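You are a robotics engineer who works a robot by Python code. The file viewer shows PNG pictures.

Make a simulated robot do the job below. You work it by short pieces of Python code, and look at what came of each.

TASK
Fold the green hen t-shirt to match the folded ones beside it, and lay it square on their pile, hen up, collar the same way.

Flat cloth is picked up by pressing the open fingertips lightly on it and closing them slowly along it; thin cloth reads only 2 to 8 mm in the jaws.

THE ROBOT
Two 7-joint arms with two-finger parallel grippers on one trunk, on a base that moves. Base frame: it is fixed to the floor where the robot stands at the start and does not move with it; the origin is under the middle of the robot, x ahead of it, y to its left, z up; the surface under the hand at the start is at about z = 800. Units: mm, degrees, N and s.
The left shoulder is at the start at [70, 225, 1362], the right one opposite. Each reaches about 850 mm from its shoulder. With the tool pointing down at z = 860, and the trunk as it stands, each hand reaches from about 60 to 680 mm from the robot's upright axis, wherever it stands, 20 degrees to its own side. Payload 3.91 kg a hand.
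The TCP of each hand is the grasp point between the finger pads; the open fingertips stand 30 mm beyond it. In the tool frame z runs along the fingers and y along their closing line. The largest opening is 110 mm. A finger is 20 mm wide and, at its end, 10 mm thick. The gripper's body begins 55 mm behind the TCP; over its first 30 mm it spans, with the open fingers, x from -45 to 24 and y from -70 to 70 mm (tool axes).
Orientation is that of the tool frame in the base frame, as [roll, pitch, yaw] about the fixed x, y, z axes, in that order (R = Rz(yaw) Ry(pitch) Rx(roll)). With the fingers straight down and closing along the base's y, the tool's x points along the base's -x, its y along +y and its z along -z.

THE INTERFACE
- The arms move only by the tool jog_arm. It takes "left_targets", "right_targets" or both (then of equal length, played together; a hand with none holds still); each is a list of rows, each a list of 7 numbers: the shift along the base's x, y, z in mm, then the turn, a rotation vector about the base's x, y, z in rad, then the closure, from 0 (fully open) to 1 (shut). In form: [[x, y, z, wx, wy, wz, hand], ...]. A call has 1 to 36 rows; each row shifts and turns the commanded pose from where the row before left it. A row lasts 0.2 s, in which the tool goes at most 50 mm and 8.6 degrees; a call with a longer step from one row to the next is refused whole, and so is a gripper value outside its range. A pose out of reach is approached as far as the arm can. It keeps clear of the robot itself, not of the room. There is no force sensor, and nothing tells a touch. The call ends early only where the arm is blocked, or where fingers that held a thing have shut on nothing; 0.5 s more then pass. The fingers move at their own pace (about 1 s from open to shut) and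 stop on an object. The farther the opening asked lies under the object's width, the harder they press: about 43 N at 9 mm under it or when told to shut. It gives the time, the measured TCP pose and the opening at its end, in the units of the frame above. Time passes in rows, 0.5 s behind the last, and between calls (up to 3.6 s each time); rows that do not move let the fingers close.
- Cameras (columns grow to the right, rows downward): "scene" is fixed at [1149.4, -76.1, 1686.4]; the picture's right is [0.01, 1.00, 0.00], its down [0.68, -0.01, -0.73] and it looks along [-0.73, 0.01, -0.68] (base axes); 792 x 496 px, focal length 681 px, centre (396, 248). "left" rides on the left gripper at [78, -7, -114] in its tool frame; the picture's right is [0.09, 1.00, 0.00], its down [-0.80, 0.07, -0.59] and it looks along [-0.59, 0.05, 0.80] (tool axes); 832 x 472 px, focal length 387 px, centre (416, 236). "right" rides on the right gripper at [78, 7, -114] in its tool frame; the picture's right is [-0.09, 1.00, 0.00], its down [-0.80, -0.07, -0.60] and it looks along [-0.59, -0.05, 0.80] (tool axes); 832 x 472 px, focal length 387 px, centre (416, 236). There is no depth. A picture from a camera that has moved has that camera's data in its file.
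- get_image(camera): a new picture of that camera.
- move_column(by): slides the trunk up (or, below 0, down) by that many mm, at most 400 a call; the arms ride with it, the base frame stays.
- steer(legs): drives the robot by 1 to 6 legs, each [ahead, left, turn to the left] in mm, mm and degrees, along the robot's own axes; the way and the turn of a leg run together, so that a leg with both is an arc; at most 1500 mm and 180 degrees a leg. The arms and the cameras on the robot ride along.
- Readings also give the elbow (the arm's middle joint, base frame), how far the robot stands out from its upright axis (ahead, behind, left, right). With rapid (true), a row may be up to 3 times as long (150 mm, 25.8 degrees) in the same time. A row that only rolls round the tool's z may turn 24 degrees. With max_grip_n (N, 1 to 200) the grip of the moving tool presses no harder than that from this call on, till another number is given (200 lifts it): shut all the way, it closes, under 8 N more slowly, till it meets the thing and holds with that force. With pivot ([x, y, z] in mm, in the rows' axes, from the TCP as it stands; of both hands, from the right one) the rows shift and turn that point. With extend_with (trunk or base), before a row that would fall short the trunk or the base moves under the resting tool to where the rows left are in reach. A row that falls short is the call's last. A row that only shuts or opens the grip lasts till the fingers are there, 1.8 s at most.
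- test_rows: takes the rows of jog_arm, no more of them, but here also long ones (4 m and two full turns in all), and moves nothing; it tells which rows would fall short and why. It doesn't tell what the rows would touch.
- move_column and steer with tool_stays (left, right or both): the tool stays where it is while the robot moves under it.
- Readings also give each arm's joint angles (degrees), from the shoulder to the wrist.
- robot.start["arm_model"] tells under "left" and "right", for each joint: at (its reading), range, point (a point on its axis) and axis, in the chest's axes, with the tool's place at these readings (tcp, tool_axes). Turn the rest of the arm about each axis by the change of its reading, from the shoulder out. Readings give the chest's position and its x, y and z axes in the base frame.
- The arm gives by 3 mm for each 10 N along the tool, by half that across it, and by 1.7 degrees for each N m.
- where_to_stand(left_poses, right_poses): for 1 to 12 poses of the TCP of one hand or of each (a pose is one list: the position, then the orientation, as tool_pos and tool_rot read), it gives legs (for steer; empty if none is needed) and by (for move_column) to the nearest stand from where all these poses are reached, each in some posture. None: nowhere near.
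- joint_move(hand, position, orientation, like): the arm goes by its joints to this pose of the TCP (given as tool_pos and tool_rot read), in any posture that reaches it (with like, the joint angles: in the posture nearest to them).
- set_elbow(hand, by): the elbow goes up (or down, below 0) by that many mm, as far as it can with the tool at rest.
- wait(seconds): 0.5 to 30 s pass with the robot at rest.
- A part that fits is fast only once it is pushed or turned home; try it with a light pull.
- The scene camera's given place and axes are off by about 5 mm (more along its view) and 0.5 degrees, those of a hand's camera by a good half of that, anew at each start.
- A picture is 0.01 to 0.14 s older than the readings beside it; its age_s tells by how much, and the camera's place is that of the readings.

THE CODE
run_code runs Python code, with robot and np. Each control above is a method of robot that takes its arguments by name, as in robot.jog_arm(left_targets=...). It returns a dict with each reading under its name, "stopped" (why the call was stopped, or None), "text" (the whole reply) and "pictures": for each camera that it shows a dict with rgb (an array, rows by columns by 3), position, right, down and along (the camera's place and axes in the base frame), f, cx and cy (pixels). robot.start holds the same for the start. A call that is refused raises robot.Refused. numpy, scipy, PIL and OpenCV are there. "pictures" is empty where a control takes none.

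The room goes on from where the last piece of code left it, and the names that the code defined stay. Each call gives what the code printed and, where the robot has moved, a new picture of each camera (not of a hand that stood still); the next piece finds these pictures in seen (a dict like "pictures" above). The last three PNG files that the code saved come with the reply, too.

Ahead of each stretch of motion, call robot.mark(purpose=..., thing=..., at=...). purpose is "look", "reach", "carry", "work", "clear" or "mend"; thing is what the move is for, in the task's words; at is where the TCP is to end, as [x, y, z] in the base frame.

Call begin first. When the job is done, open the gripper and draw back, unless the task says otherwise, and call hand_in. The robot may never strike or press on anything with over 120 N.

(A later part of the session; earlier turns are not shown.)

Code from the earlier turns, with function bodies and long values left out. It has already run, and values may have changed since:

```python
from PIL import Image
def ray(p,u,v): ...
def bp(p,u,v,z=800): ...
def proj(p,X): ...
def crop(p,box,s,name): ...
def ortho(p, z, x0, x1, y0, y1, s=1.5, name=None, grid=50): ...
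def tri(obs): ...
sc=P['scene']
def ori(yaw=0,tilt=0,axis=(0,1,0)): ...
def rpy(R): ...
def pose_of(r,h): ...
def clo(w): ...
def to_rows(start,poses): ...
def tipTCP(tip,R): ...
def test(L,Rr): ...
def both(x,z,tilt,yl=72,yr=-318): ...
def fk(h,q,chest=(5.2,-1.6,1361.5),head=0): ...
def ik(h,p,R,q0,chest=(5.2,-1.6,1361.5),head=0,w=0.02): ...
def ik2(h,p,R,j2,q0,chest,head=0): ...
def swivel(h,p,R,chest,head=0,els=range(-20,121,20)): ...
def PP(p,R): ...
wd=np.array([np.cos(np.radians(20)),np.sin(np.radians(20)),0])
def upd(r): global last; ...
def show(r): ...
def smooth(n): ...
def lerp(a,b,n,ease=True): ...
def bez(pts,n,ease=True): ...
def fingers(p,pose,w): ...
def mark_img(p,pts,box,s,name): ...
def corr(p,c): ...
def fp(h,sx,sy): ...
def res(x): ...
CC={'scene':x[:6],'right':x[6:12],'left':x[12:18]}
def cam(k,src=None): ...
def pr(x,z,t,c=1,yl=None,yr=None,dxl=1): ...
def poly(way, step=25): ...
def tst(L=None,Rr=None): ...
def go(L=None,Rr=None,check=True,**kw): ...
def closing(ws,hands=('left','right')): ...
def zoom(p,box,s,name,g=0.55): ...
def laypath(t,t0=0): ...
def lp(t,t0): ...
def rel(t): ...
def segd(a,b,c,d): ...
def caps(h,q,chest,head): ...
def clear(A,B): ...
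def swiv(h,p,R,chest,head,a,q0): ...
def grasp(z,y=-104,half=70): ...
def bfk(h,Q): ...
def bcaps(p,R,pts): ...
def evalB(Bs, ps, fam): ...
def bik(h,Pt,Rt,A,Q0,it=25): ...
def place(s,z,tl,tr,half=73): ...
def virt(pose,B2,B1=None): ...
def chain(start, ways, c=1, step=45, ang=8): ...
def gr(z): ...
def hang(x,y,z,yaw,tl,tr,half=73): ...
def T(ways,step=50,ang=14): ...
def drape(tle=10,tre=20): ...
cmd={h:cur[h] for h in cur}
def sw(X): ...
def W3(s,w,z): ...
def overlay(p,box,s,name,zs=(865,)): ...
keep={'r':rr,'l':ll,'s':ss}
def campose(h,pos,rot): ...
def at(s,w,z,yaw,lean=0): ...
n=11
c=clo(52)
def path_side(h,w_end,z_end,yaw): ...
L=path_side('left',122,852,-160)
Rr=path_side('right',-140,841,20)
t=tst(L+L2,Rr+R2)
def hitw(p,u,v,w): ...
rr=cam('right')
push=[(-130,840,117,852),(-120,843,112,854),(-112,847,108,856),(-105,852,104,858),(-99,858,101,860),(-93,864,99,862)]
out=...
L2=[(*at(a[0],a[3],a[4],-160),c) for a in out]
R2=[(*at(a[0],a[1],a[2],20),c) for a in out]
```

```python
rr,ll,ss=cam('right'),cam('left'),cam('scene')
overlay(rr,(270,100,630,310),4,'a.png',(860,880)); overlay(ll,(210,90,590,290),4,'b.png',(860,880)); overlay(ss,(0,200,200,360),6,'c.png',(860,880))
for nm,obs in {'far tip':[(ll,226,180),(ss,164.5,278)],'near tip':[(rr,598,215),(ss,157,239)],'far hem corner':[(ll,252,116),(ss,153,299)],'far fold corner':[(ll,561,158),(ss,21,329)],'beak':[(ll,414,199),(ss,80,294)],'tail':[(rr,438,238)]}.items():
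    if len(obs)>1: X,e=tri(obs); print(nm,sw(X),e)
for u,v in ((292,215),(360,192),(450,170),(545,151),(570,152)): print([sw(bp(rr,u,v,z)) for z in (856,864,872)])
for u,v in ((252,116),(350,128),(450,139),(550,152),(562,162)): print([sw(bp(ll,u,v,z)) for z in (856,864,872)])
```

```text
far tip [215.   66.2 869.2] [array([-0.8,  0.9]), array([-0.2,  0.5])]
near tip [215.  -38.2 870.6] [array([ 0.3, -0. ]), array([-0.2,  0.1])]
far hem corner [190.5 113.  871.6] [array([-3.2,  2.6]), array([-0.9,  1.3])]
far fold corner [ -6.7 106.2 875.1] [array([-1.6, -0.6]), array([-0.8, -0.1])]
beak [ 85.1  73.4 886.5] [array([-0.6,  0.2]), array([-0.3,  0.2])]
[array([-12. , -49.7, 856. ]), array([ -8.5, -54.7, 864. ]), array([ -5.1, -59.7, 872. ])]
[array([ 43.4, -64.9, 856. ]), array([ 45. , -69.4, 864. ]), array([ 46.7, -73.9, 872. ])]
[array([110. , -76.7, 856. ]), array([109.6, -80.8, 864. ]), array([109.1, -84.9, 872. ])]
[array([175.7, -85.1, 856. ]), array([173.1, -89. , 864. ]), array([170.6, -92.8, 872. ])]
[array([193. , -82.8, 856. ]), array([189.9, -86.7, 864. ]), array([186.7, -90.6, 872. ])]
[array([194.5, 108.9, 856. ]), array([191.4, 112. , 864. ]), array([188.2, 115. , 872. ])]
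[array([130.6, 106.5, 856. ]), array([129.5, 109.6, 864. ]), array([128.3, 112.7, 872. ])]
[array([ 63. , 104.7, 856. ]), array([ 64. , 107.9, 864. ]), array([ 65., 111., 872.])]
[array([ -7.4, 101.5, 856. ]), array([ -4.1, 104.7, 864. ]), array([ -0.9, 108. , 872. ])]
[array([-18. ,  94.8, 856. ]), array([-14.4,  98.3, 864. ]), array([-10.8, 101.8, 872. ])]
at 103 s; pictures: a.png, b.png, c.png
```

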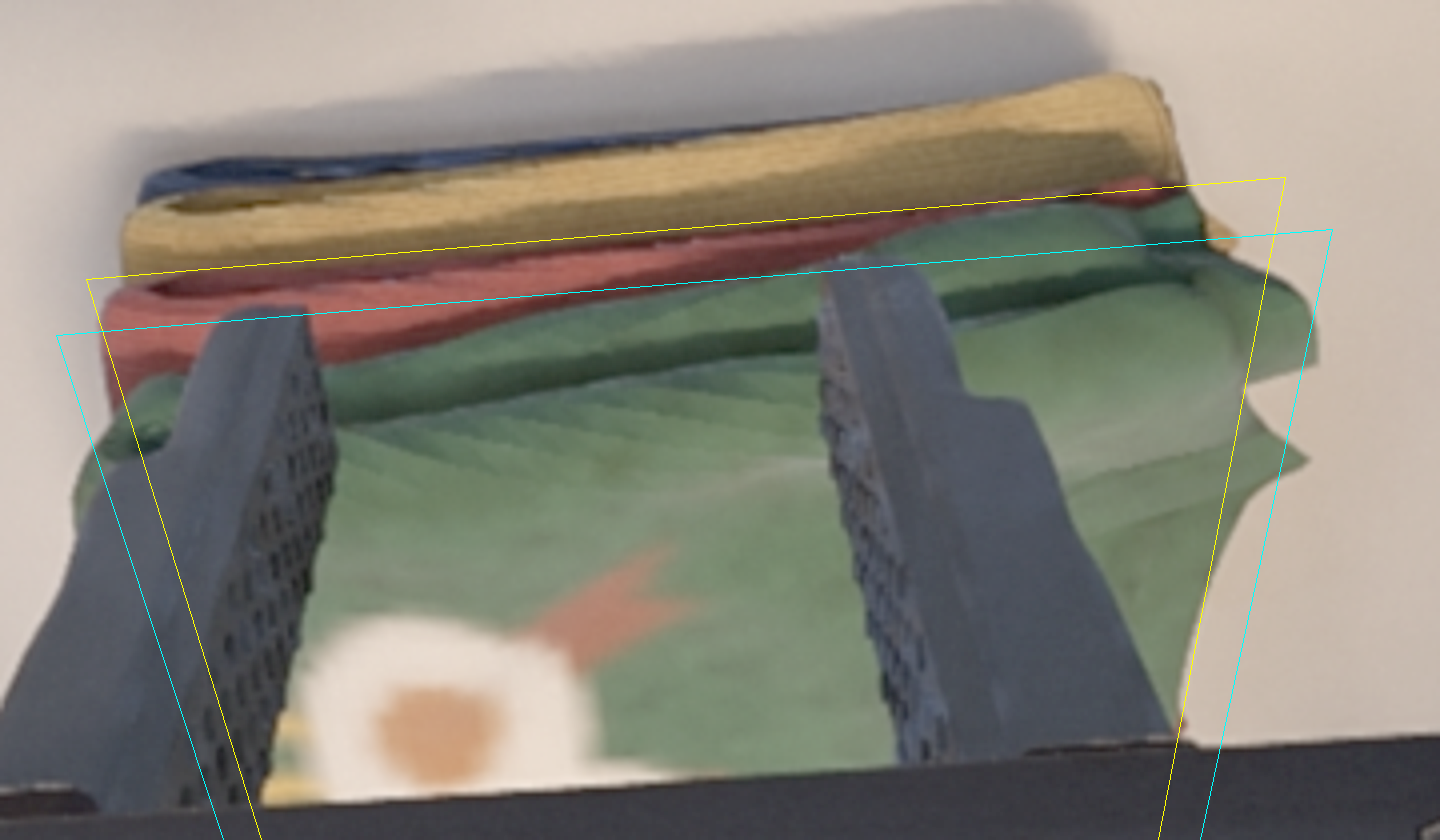

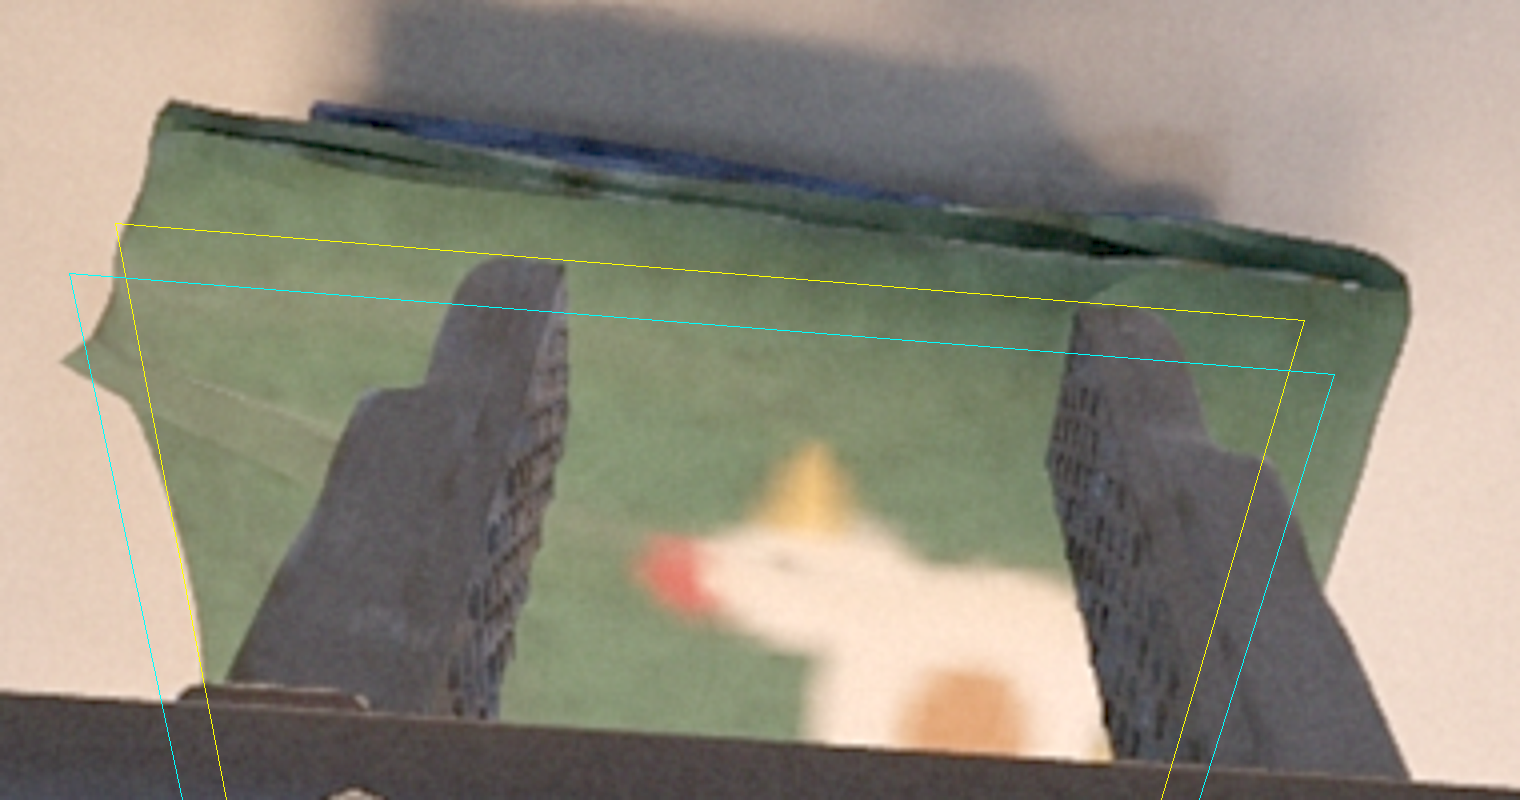

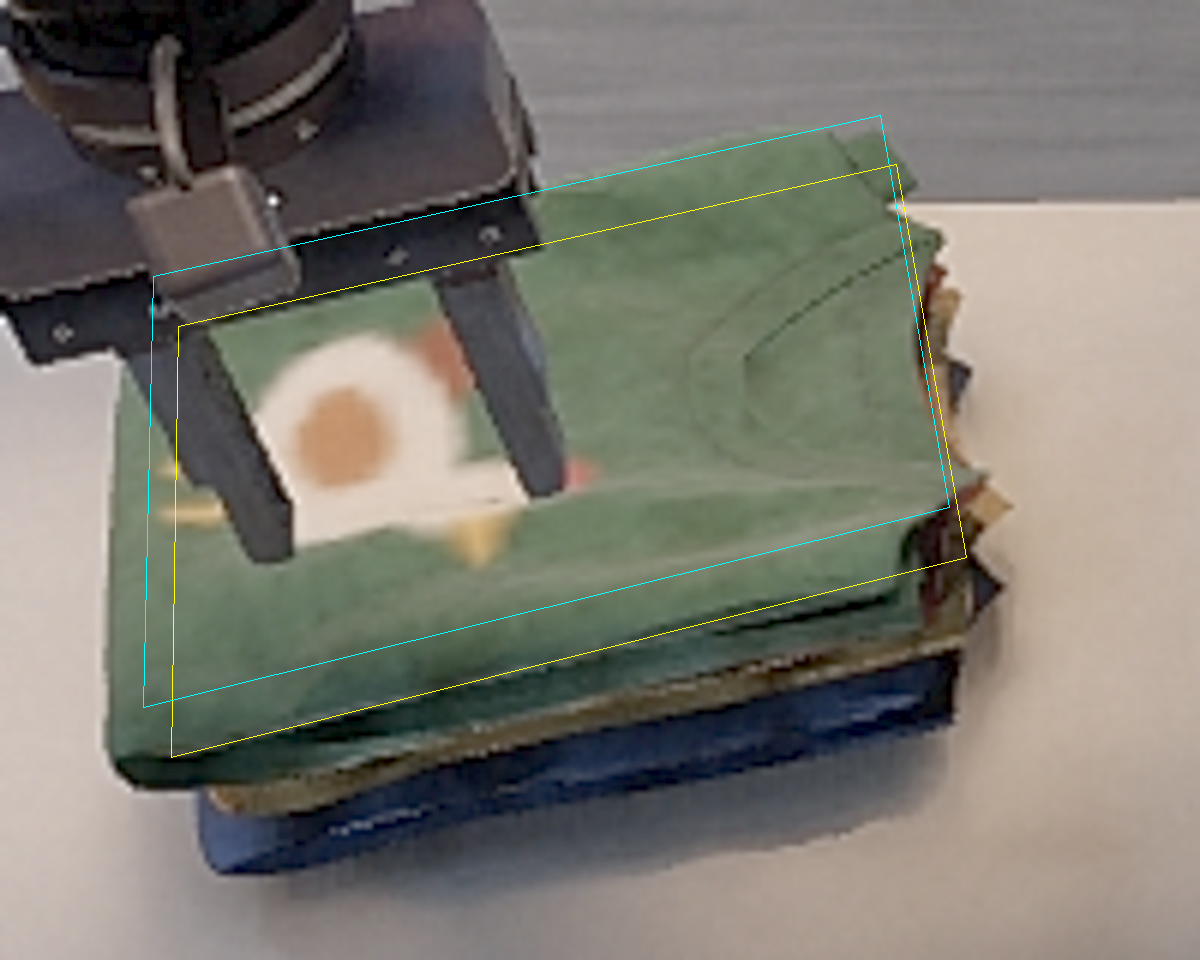

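```python
c2=clo(100); yaw=-163
p,R=cmd['left']; tip=p+30*R.apply([0,0,1])
B=bez([tip,W3(96,136,925),W3(100,138,860),W3(100,124,854)],6)
Rs=[l[1] for l in lerp((p,R,c),(p,ori(yaw),c),6)]
L=[(tipTCP(b,q),q,c2) for b,q in zip(B,Rs)]
L+=[(*at(101,w_,z_,yaw),c2) for w_,z_ in ((118,854),(112,855),(106,857),(101,859),(97,860))]
robot.mark(purpose='mend',thing='green hen t-shirt',at=[float(a) for a in L[-1][0].round()])
r=go(L,None)
g=robot.get_image(camera='right'); rr=corr(g['pictures']['right'],CC['right'])
overlay(rr,(270,100,630,310),4,'a.png',(860,880))
```

```text
stopped None
t 105.1
left_tool_pos [395.8, -552.8, 889.8]
left_tool_rot [-179.9, 0.0, 17.1]
left_grip_width 100.4
left_joint angles [82.5, 21.7, -119.8, 84.0, -56.9, -4.0, 12.0]
right_tool_pos [194.3, -638.6, 992.2]
right_tool_rot [180.0, 0.1, -160.2]
right_grip_width 52.1
right_joint angles [89.6, 20.2, -111.5, 120.0, -71.2, -11.4, 146.4]
chest position [-74.2, -482.0, 1360.4]
left meas-cmd [-0.8 -1.9 -0.2]
at 105 s; pictures: scene, left, a.png
```

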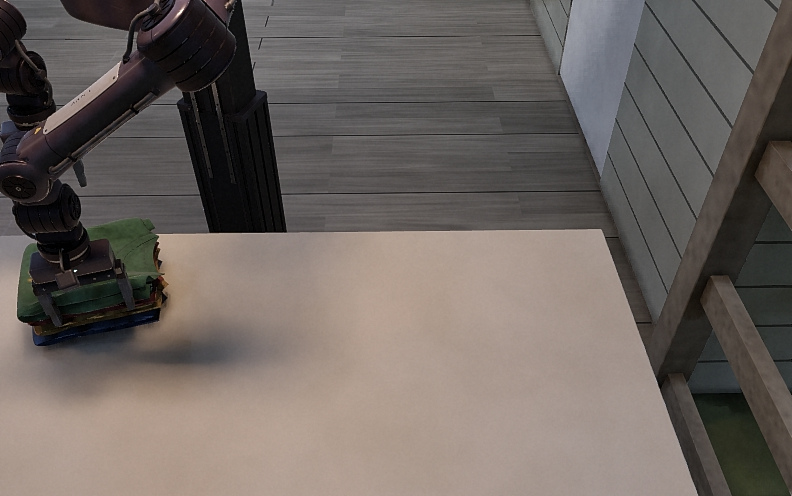

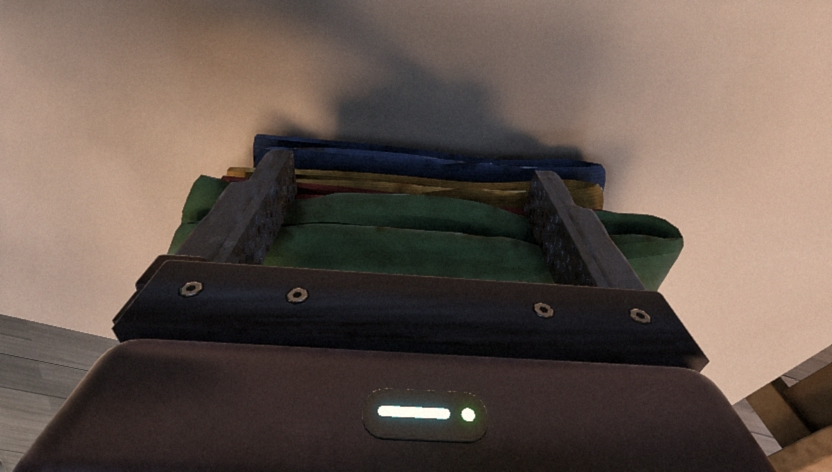

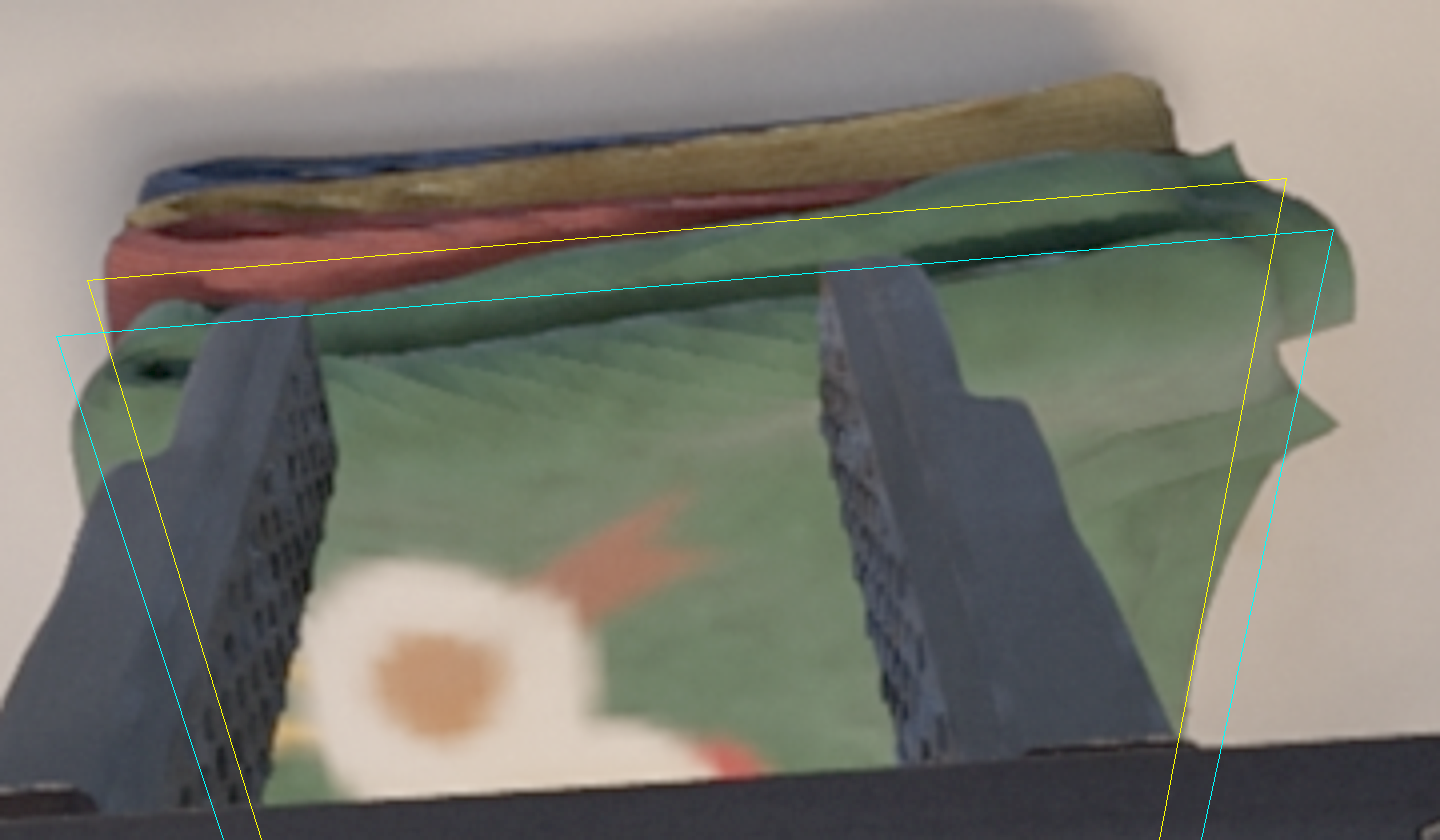

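```python
ll,ss=cam('left'),cam('scene')
r_prev=keep['r']
def edge(p,pts,zs): 
    for u,v in pts: print((round(u),round(v)),[sw(bp(p,u,v,z)) for z in zs])
print('red near edge now'); edge(rr,[(270+140/4,100+228/4),(270+500/4,100+213/4),(270+850/4,100+185/4)],(836,842,848))
print('red near edge before any push'); edge(r_prev,[(340+125/3,315/3),(340+330/3,290/3)],(836,842,848))
print('mustard now'); edge(rr,[(270+135/4,100+208/4),(270+600/4,100+148/4),(270+1120/4,100+72/4)],(820,826))
print('mustard before'); edge(r_prev,[(340+110/3,272/3),(340+500/3,205/3)],(820,826))
print('green near'); edge(rr,[(270+150/4,100+305/4),(270+600/4,100+248/4),(270+1050/4,100+150/4)],(858,866))
X,e=tri([(rr,270+1338/4,100+424/4),(ss,158.5,235)]); print('near tip',sw(X),e)
a=np.hstack([np.array(Image.fromarray(p['rgb']).crop((0,200,200,360)).resize((800,640),Image.BICUBIC)) for p in (sc,seen['scene'])])
Image.fromarray((255*(a/255.)**.6).astype('u1')).save('c.png')
```

```text
red near edge now
(305, 157) [array([  3.4, -87.3, 836. ]), array([  5.5, -89.9, 842. ]), array([  7.6, -92.6, 848. ])]
(395, 153) [array([ 70.8, -84.1, 836. ]), array([ 71.4, -86.8, 842. ]), array([ 71.9, -89.5, 848. ])]
(482, 146) [array([135.7, -83.7, 836. ]), array([134.8, -86.4, 842. ]), array([133.9, -89.1, 848. ])]
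red near edge before any push
(382, 105) [array([  1.9, -80.4, 836. ]), array([  1.5, -82.3, 842. ]), array([  1.1, -84.2, 848. ])]
(450, 97) [array([ 48.9, -79.3, 836. ]), array([ 47.4, -81.2, 842. ]), array([ 46. , -83.1, 848. ])]
mustard now
(304, 152) [array([ -1.9, -84.6, 820. ]), array([  0.1, -87.1, 826. ])]
(420, 137) [array([ 90.1, -88.5, 820. ]), array([ 90.2, -90.9, 826. ])]
(550, 118) [array([188.1, -94.4, 820. ]), array([186.1, -96.7, 826. ])]
mustard before
(377, 91) [array([  0.9, -85.6, 820. ]), array([  0.6, -87.3, 826. ])]
(507, 68) [array([ 95. , -88.1, 820. ]), array([ 92.6, -89.7, 826. ])]
green near
(308, 176) [array([  8.9, -82.3, 858. ]), array([ 11.7, -86.3, 866. ])]
(420, 162) [array([ 89.3, -85.9, 858. ]), array([ 89.5, -89.8, 866. ])]
(532, 138) [array([165.6, -96.8, 858. ]), array([ 163.3, -100.3,  866. ])]
near tip [218.3 -46.6 871.7] [array([ 1.4, -0.2]), array([-0.5,  0.3])]
at 105 s; pictures: c.png
```

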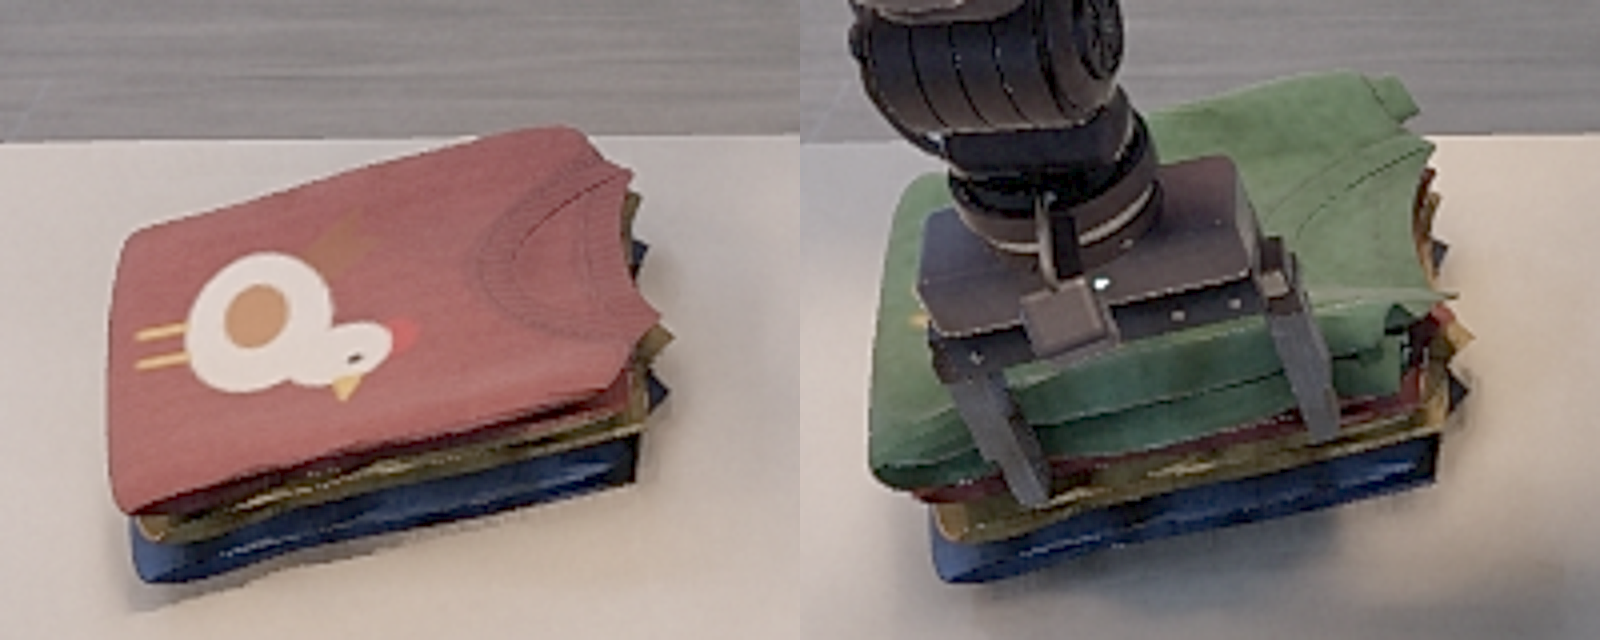

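```python
L=[(*at(s_,w_,z_,-163),c_) for s_,w_,z_,c_ in ((101,103,861,c2),(101,114,868,c2),(98,126,890,0),(90,134,922,0),(78,138,956,0),(66,138,985,0),(58,136,1002,0))]
Rr=lerp((*cmd['right'],c),(*at(60,-128,1002,20),0),7)
robot.mark(purpose='clear',thing='green hen t-shirt',at=[float(a) for a in L[-1][0].round()])
r=go(L,Rr)
```

```text
stopped None
t 107.3
left_tool_pos [447.7, -580.0, 1031.6]
left_tool_rot [-179.9, 0.1, 17.1]
left_grip_width 109.9
left_joint angles [97.6, 21.5, -113.6, 83.5, -70.1, 9.2, 11.1]
right_tool_pos [199.7, -668.5, 1032.5]
right_tool_rot [179.9, 0.0, -160.2]
right_grip_width 109.9
right_joint angles [96.5, 26.6, -109.9, 124.3, -72.6, -4.8, 144.3]
chest position [-74.1, -482.3, 1360.4]
left meas-cmd [-0.3 -2.  -0.4]
right meas-cmd [ 0.5 -2.1  0.5]
at 107 s; pictures: scene, right, left
```

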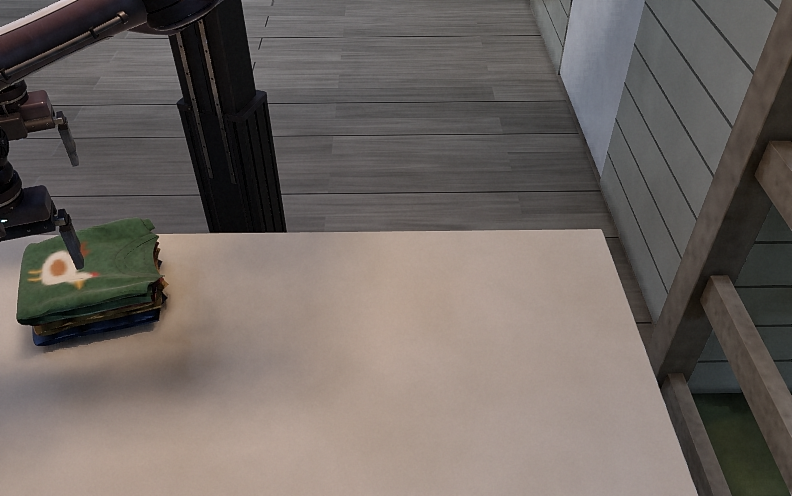

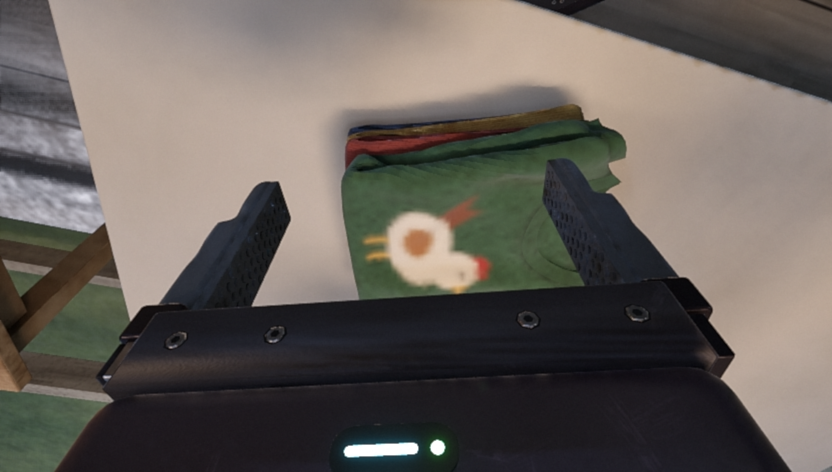

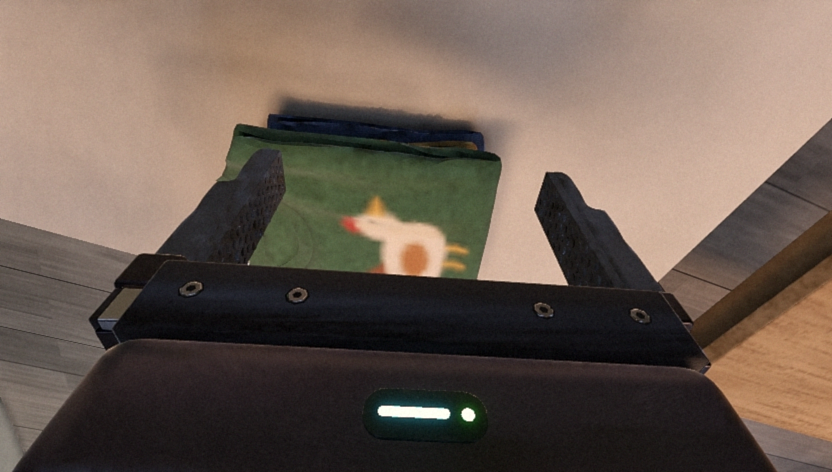

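```python
rr,ll,ss=cam('right'),cam('left'),cam('scene')
overlay(ss,(0,200,200,360),6,'c.png',(860,880)); overlay(rr,(310,80,660,310),4,'a.png',(860,880)); overlay(ll,(190,90,540,290),4,'b.png',(860,880))
for nm,obs in {'near tip':[(rr,621,182),(ss,158.5,235)],'far hem corner':[(ll,237,124),(ss,153,297)],'far fold corner':[(ll,499,157),(ss,19,322)],'leg':[(rr,365,259),(ll,468,252)],'comb':[(rr,490,267),(ll,341,223)]}.items():
    X,e=tri(obs); print(nm,sw(X),e)
edge(rr,[(356,155),(420,150),(480,136),(550,121),(597,119)],(864,))
edge(ll,[(237,124),(330,134),(420,143),(492,153)],(866,))
edge(rr,[(342,190),(357,290)],(875,))
```

```text
near tip [218.5 -46.6 871.8] [array([ 0.9, -0.2]), array([-0.3,  0.3])]
far hem corner [190.6 104.4 867.4] [array([-2.6,  2.5]), array([-0.8,  1.5])]
far fold corner [ -8.6  91.4 876.2] [array([-0.2,  0. ]), array([-0.2,  0. ])]
leg [  4.6   3.7 882.9] [array([ 0.8, -0.2]), array([0.8, 0.1])]
comb [114.8  27.6 878.6] [array([0.6, 0. ]), array([ 0.6, -0.1])]
(356, 155) [array([ 10. , -85.7, 864. ])]
(420, 150) [array([ 60. , -85.2, 864. ])]
(480, 136) [array([106.2, -92.3, 864. ])]
(550, 121) [array([157.9, -99.1, 864. ])]
(597, 119) [array([192.5, -97.4, 864. ])]
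(237, 124) [array([188.8, 105.9, 866. ])]
(330, 134) [array([120.1, 100.7, 866. ])]
(420, 143) [array([ 51.4,  96.1, 866. ])]
(492, 153) [array([ -5.3,  89.9, 866. ])]
(342, 190) [array([ -4.3, -62. , 875. ])]
(357, 290) [array([-12.1,  47.8, 875. ])]
at 107 s; pictures: c.png, a.png, b.png
```

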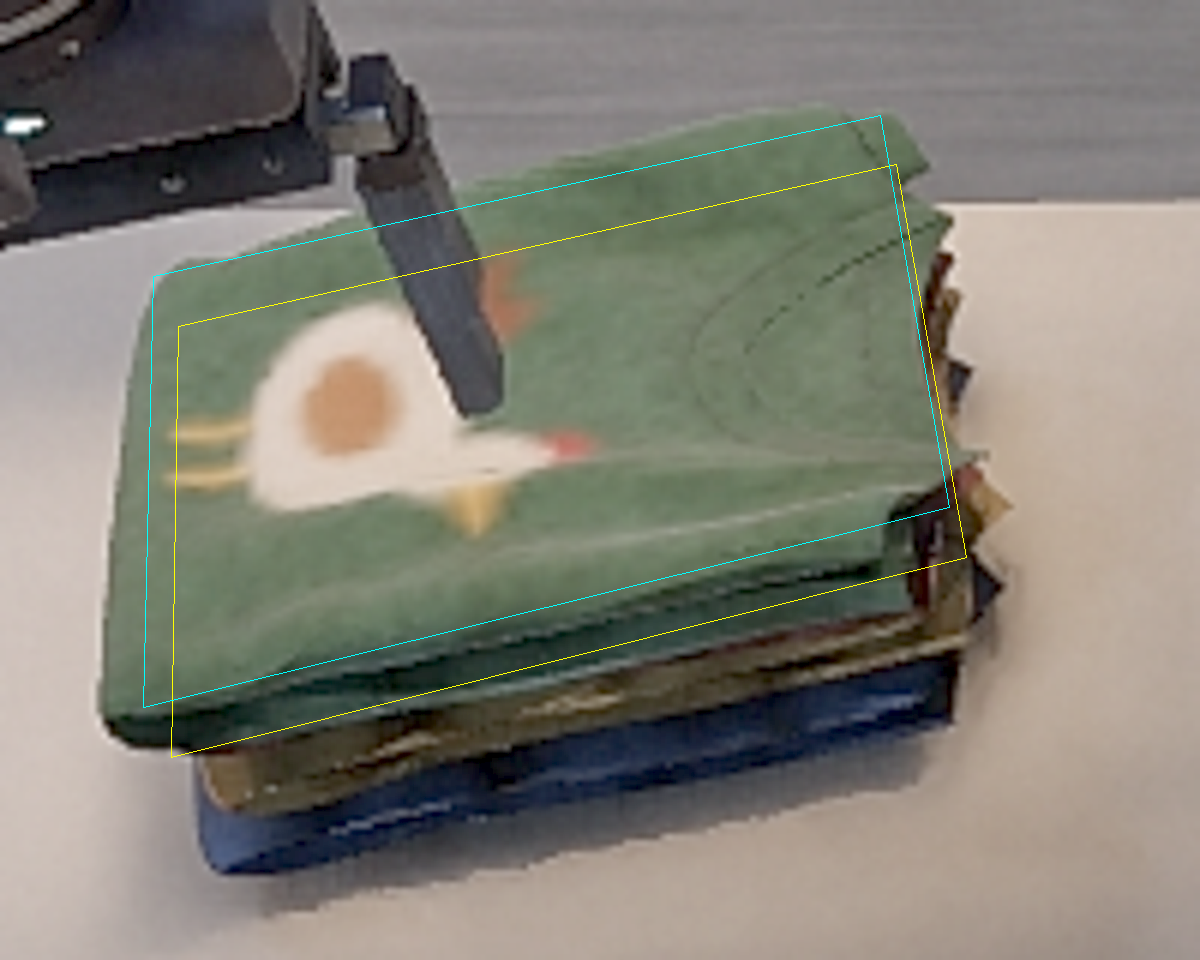

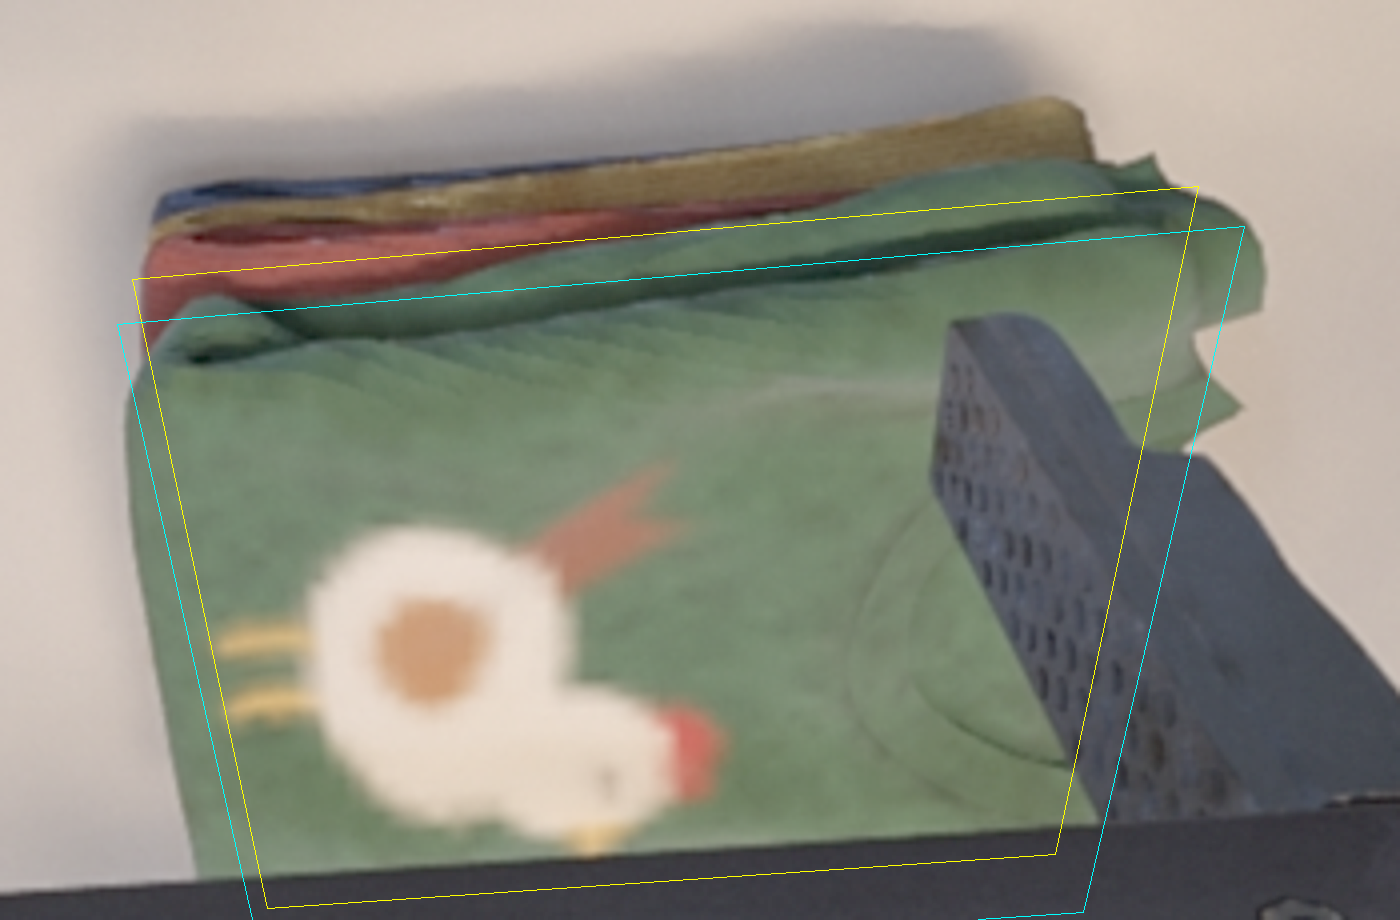

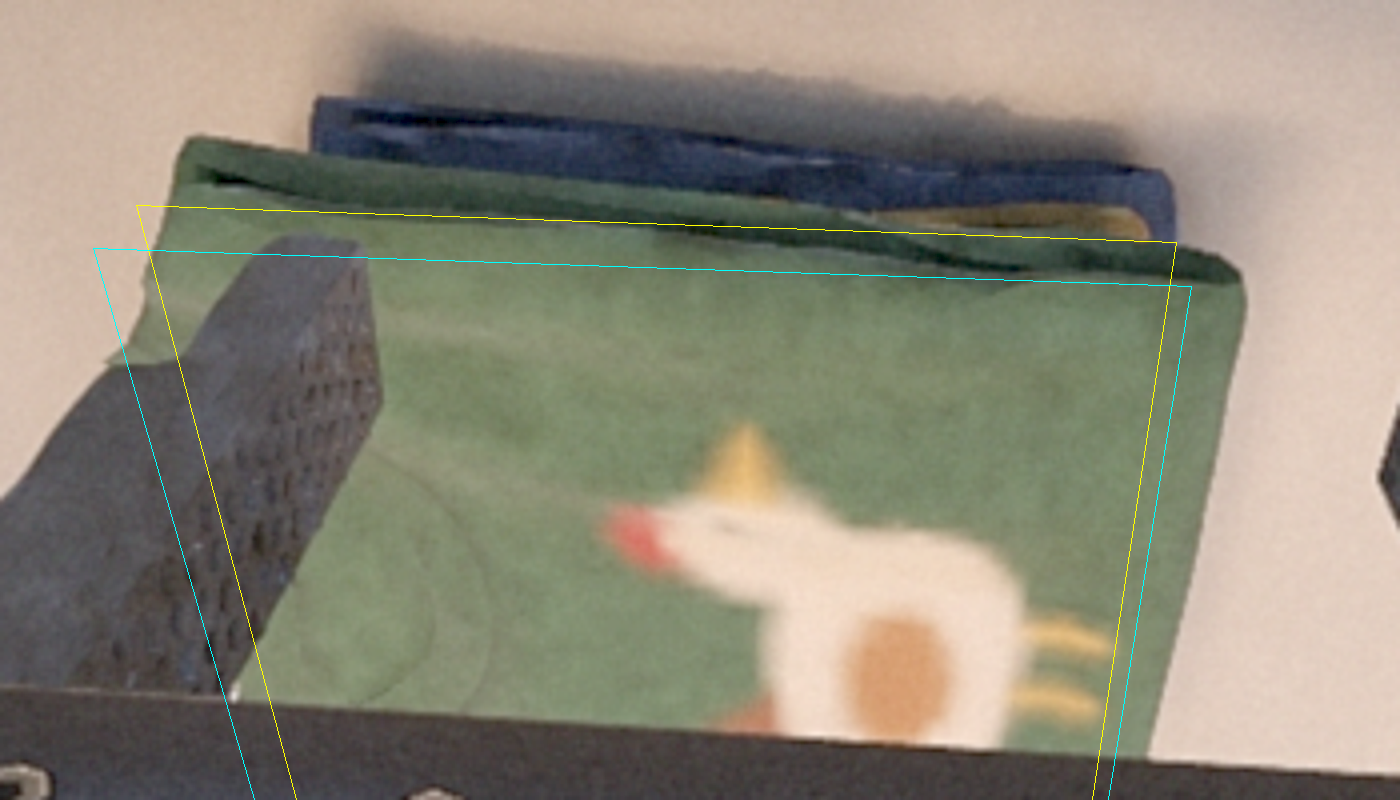

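Request:
hand_in()

```text
Handed in.
```

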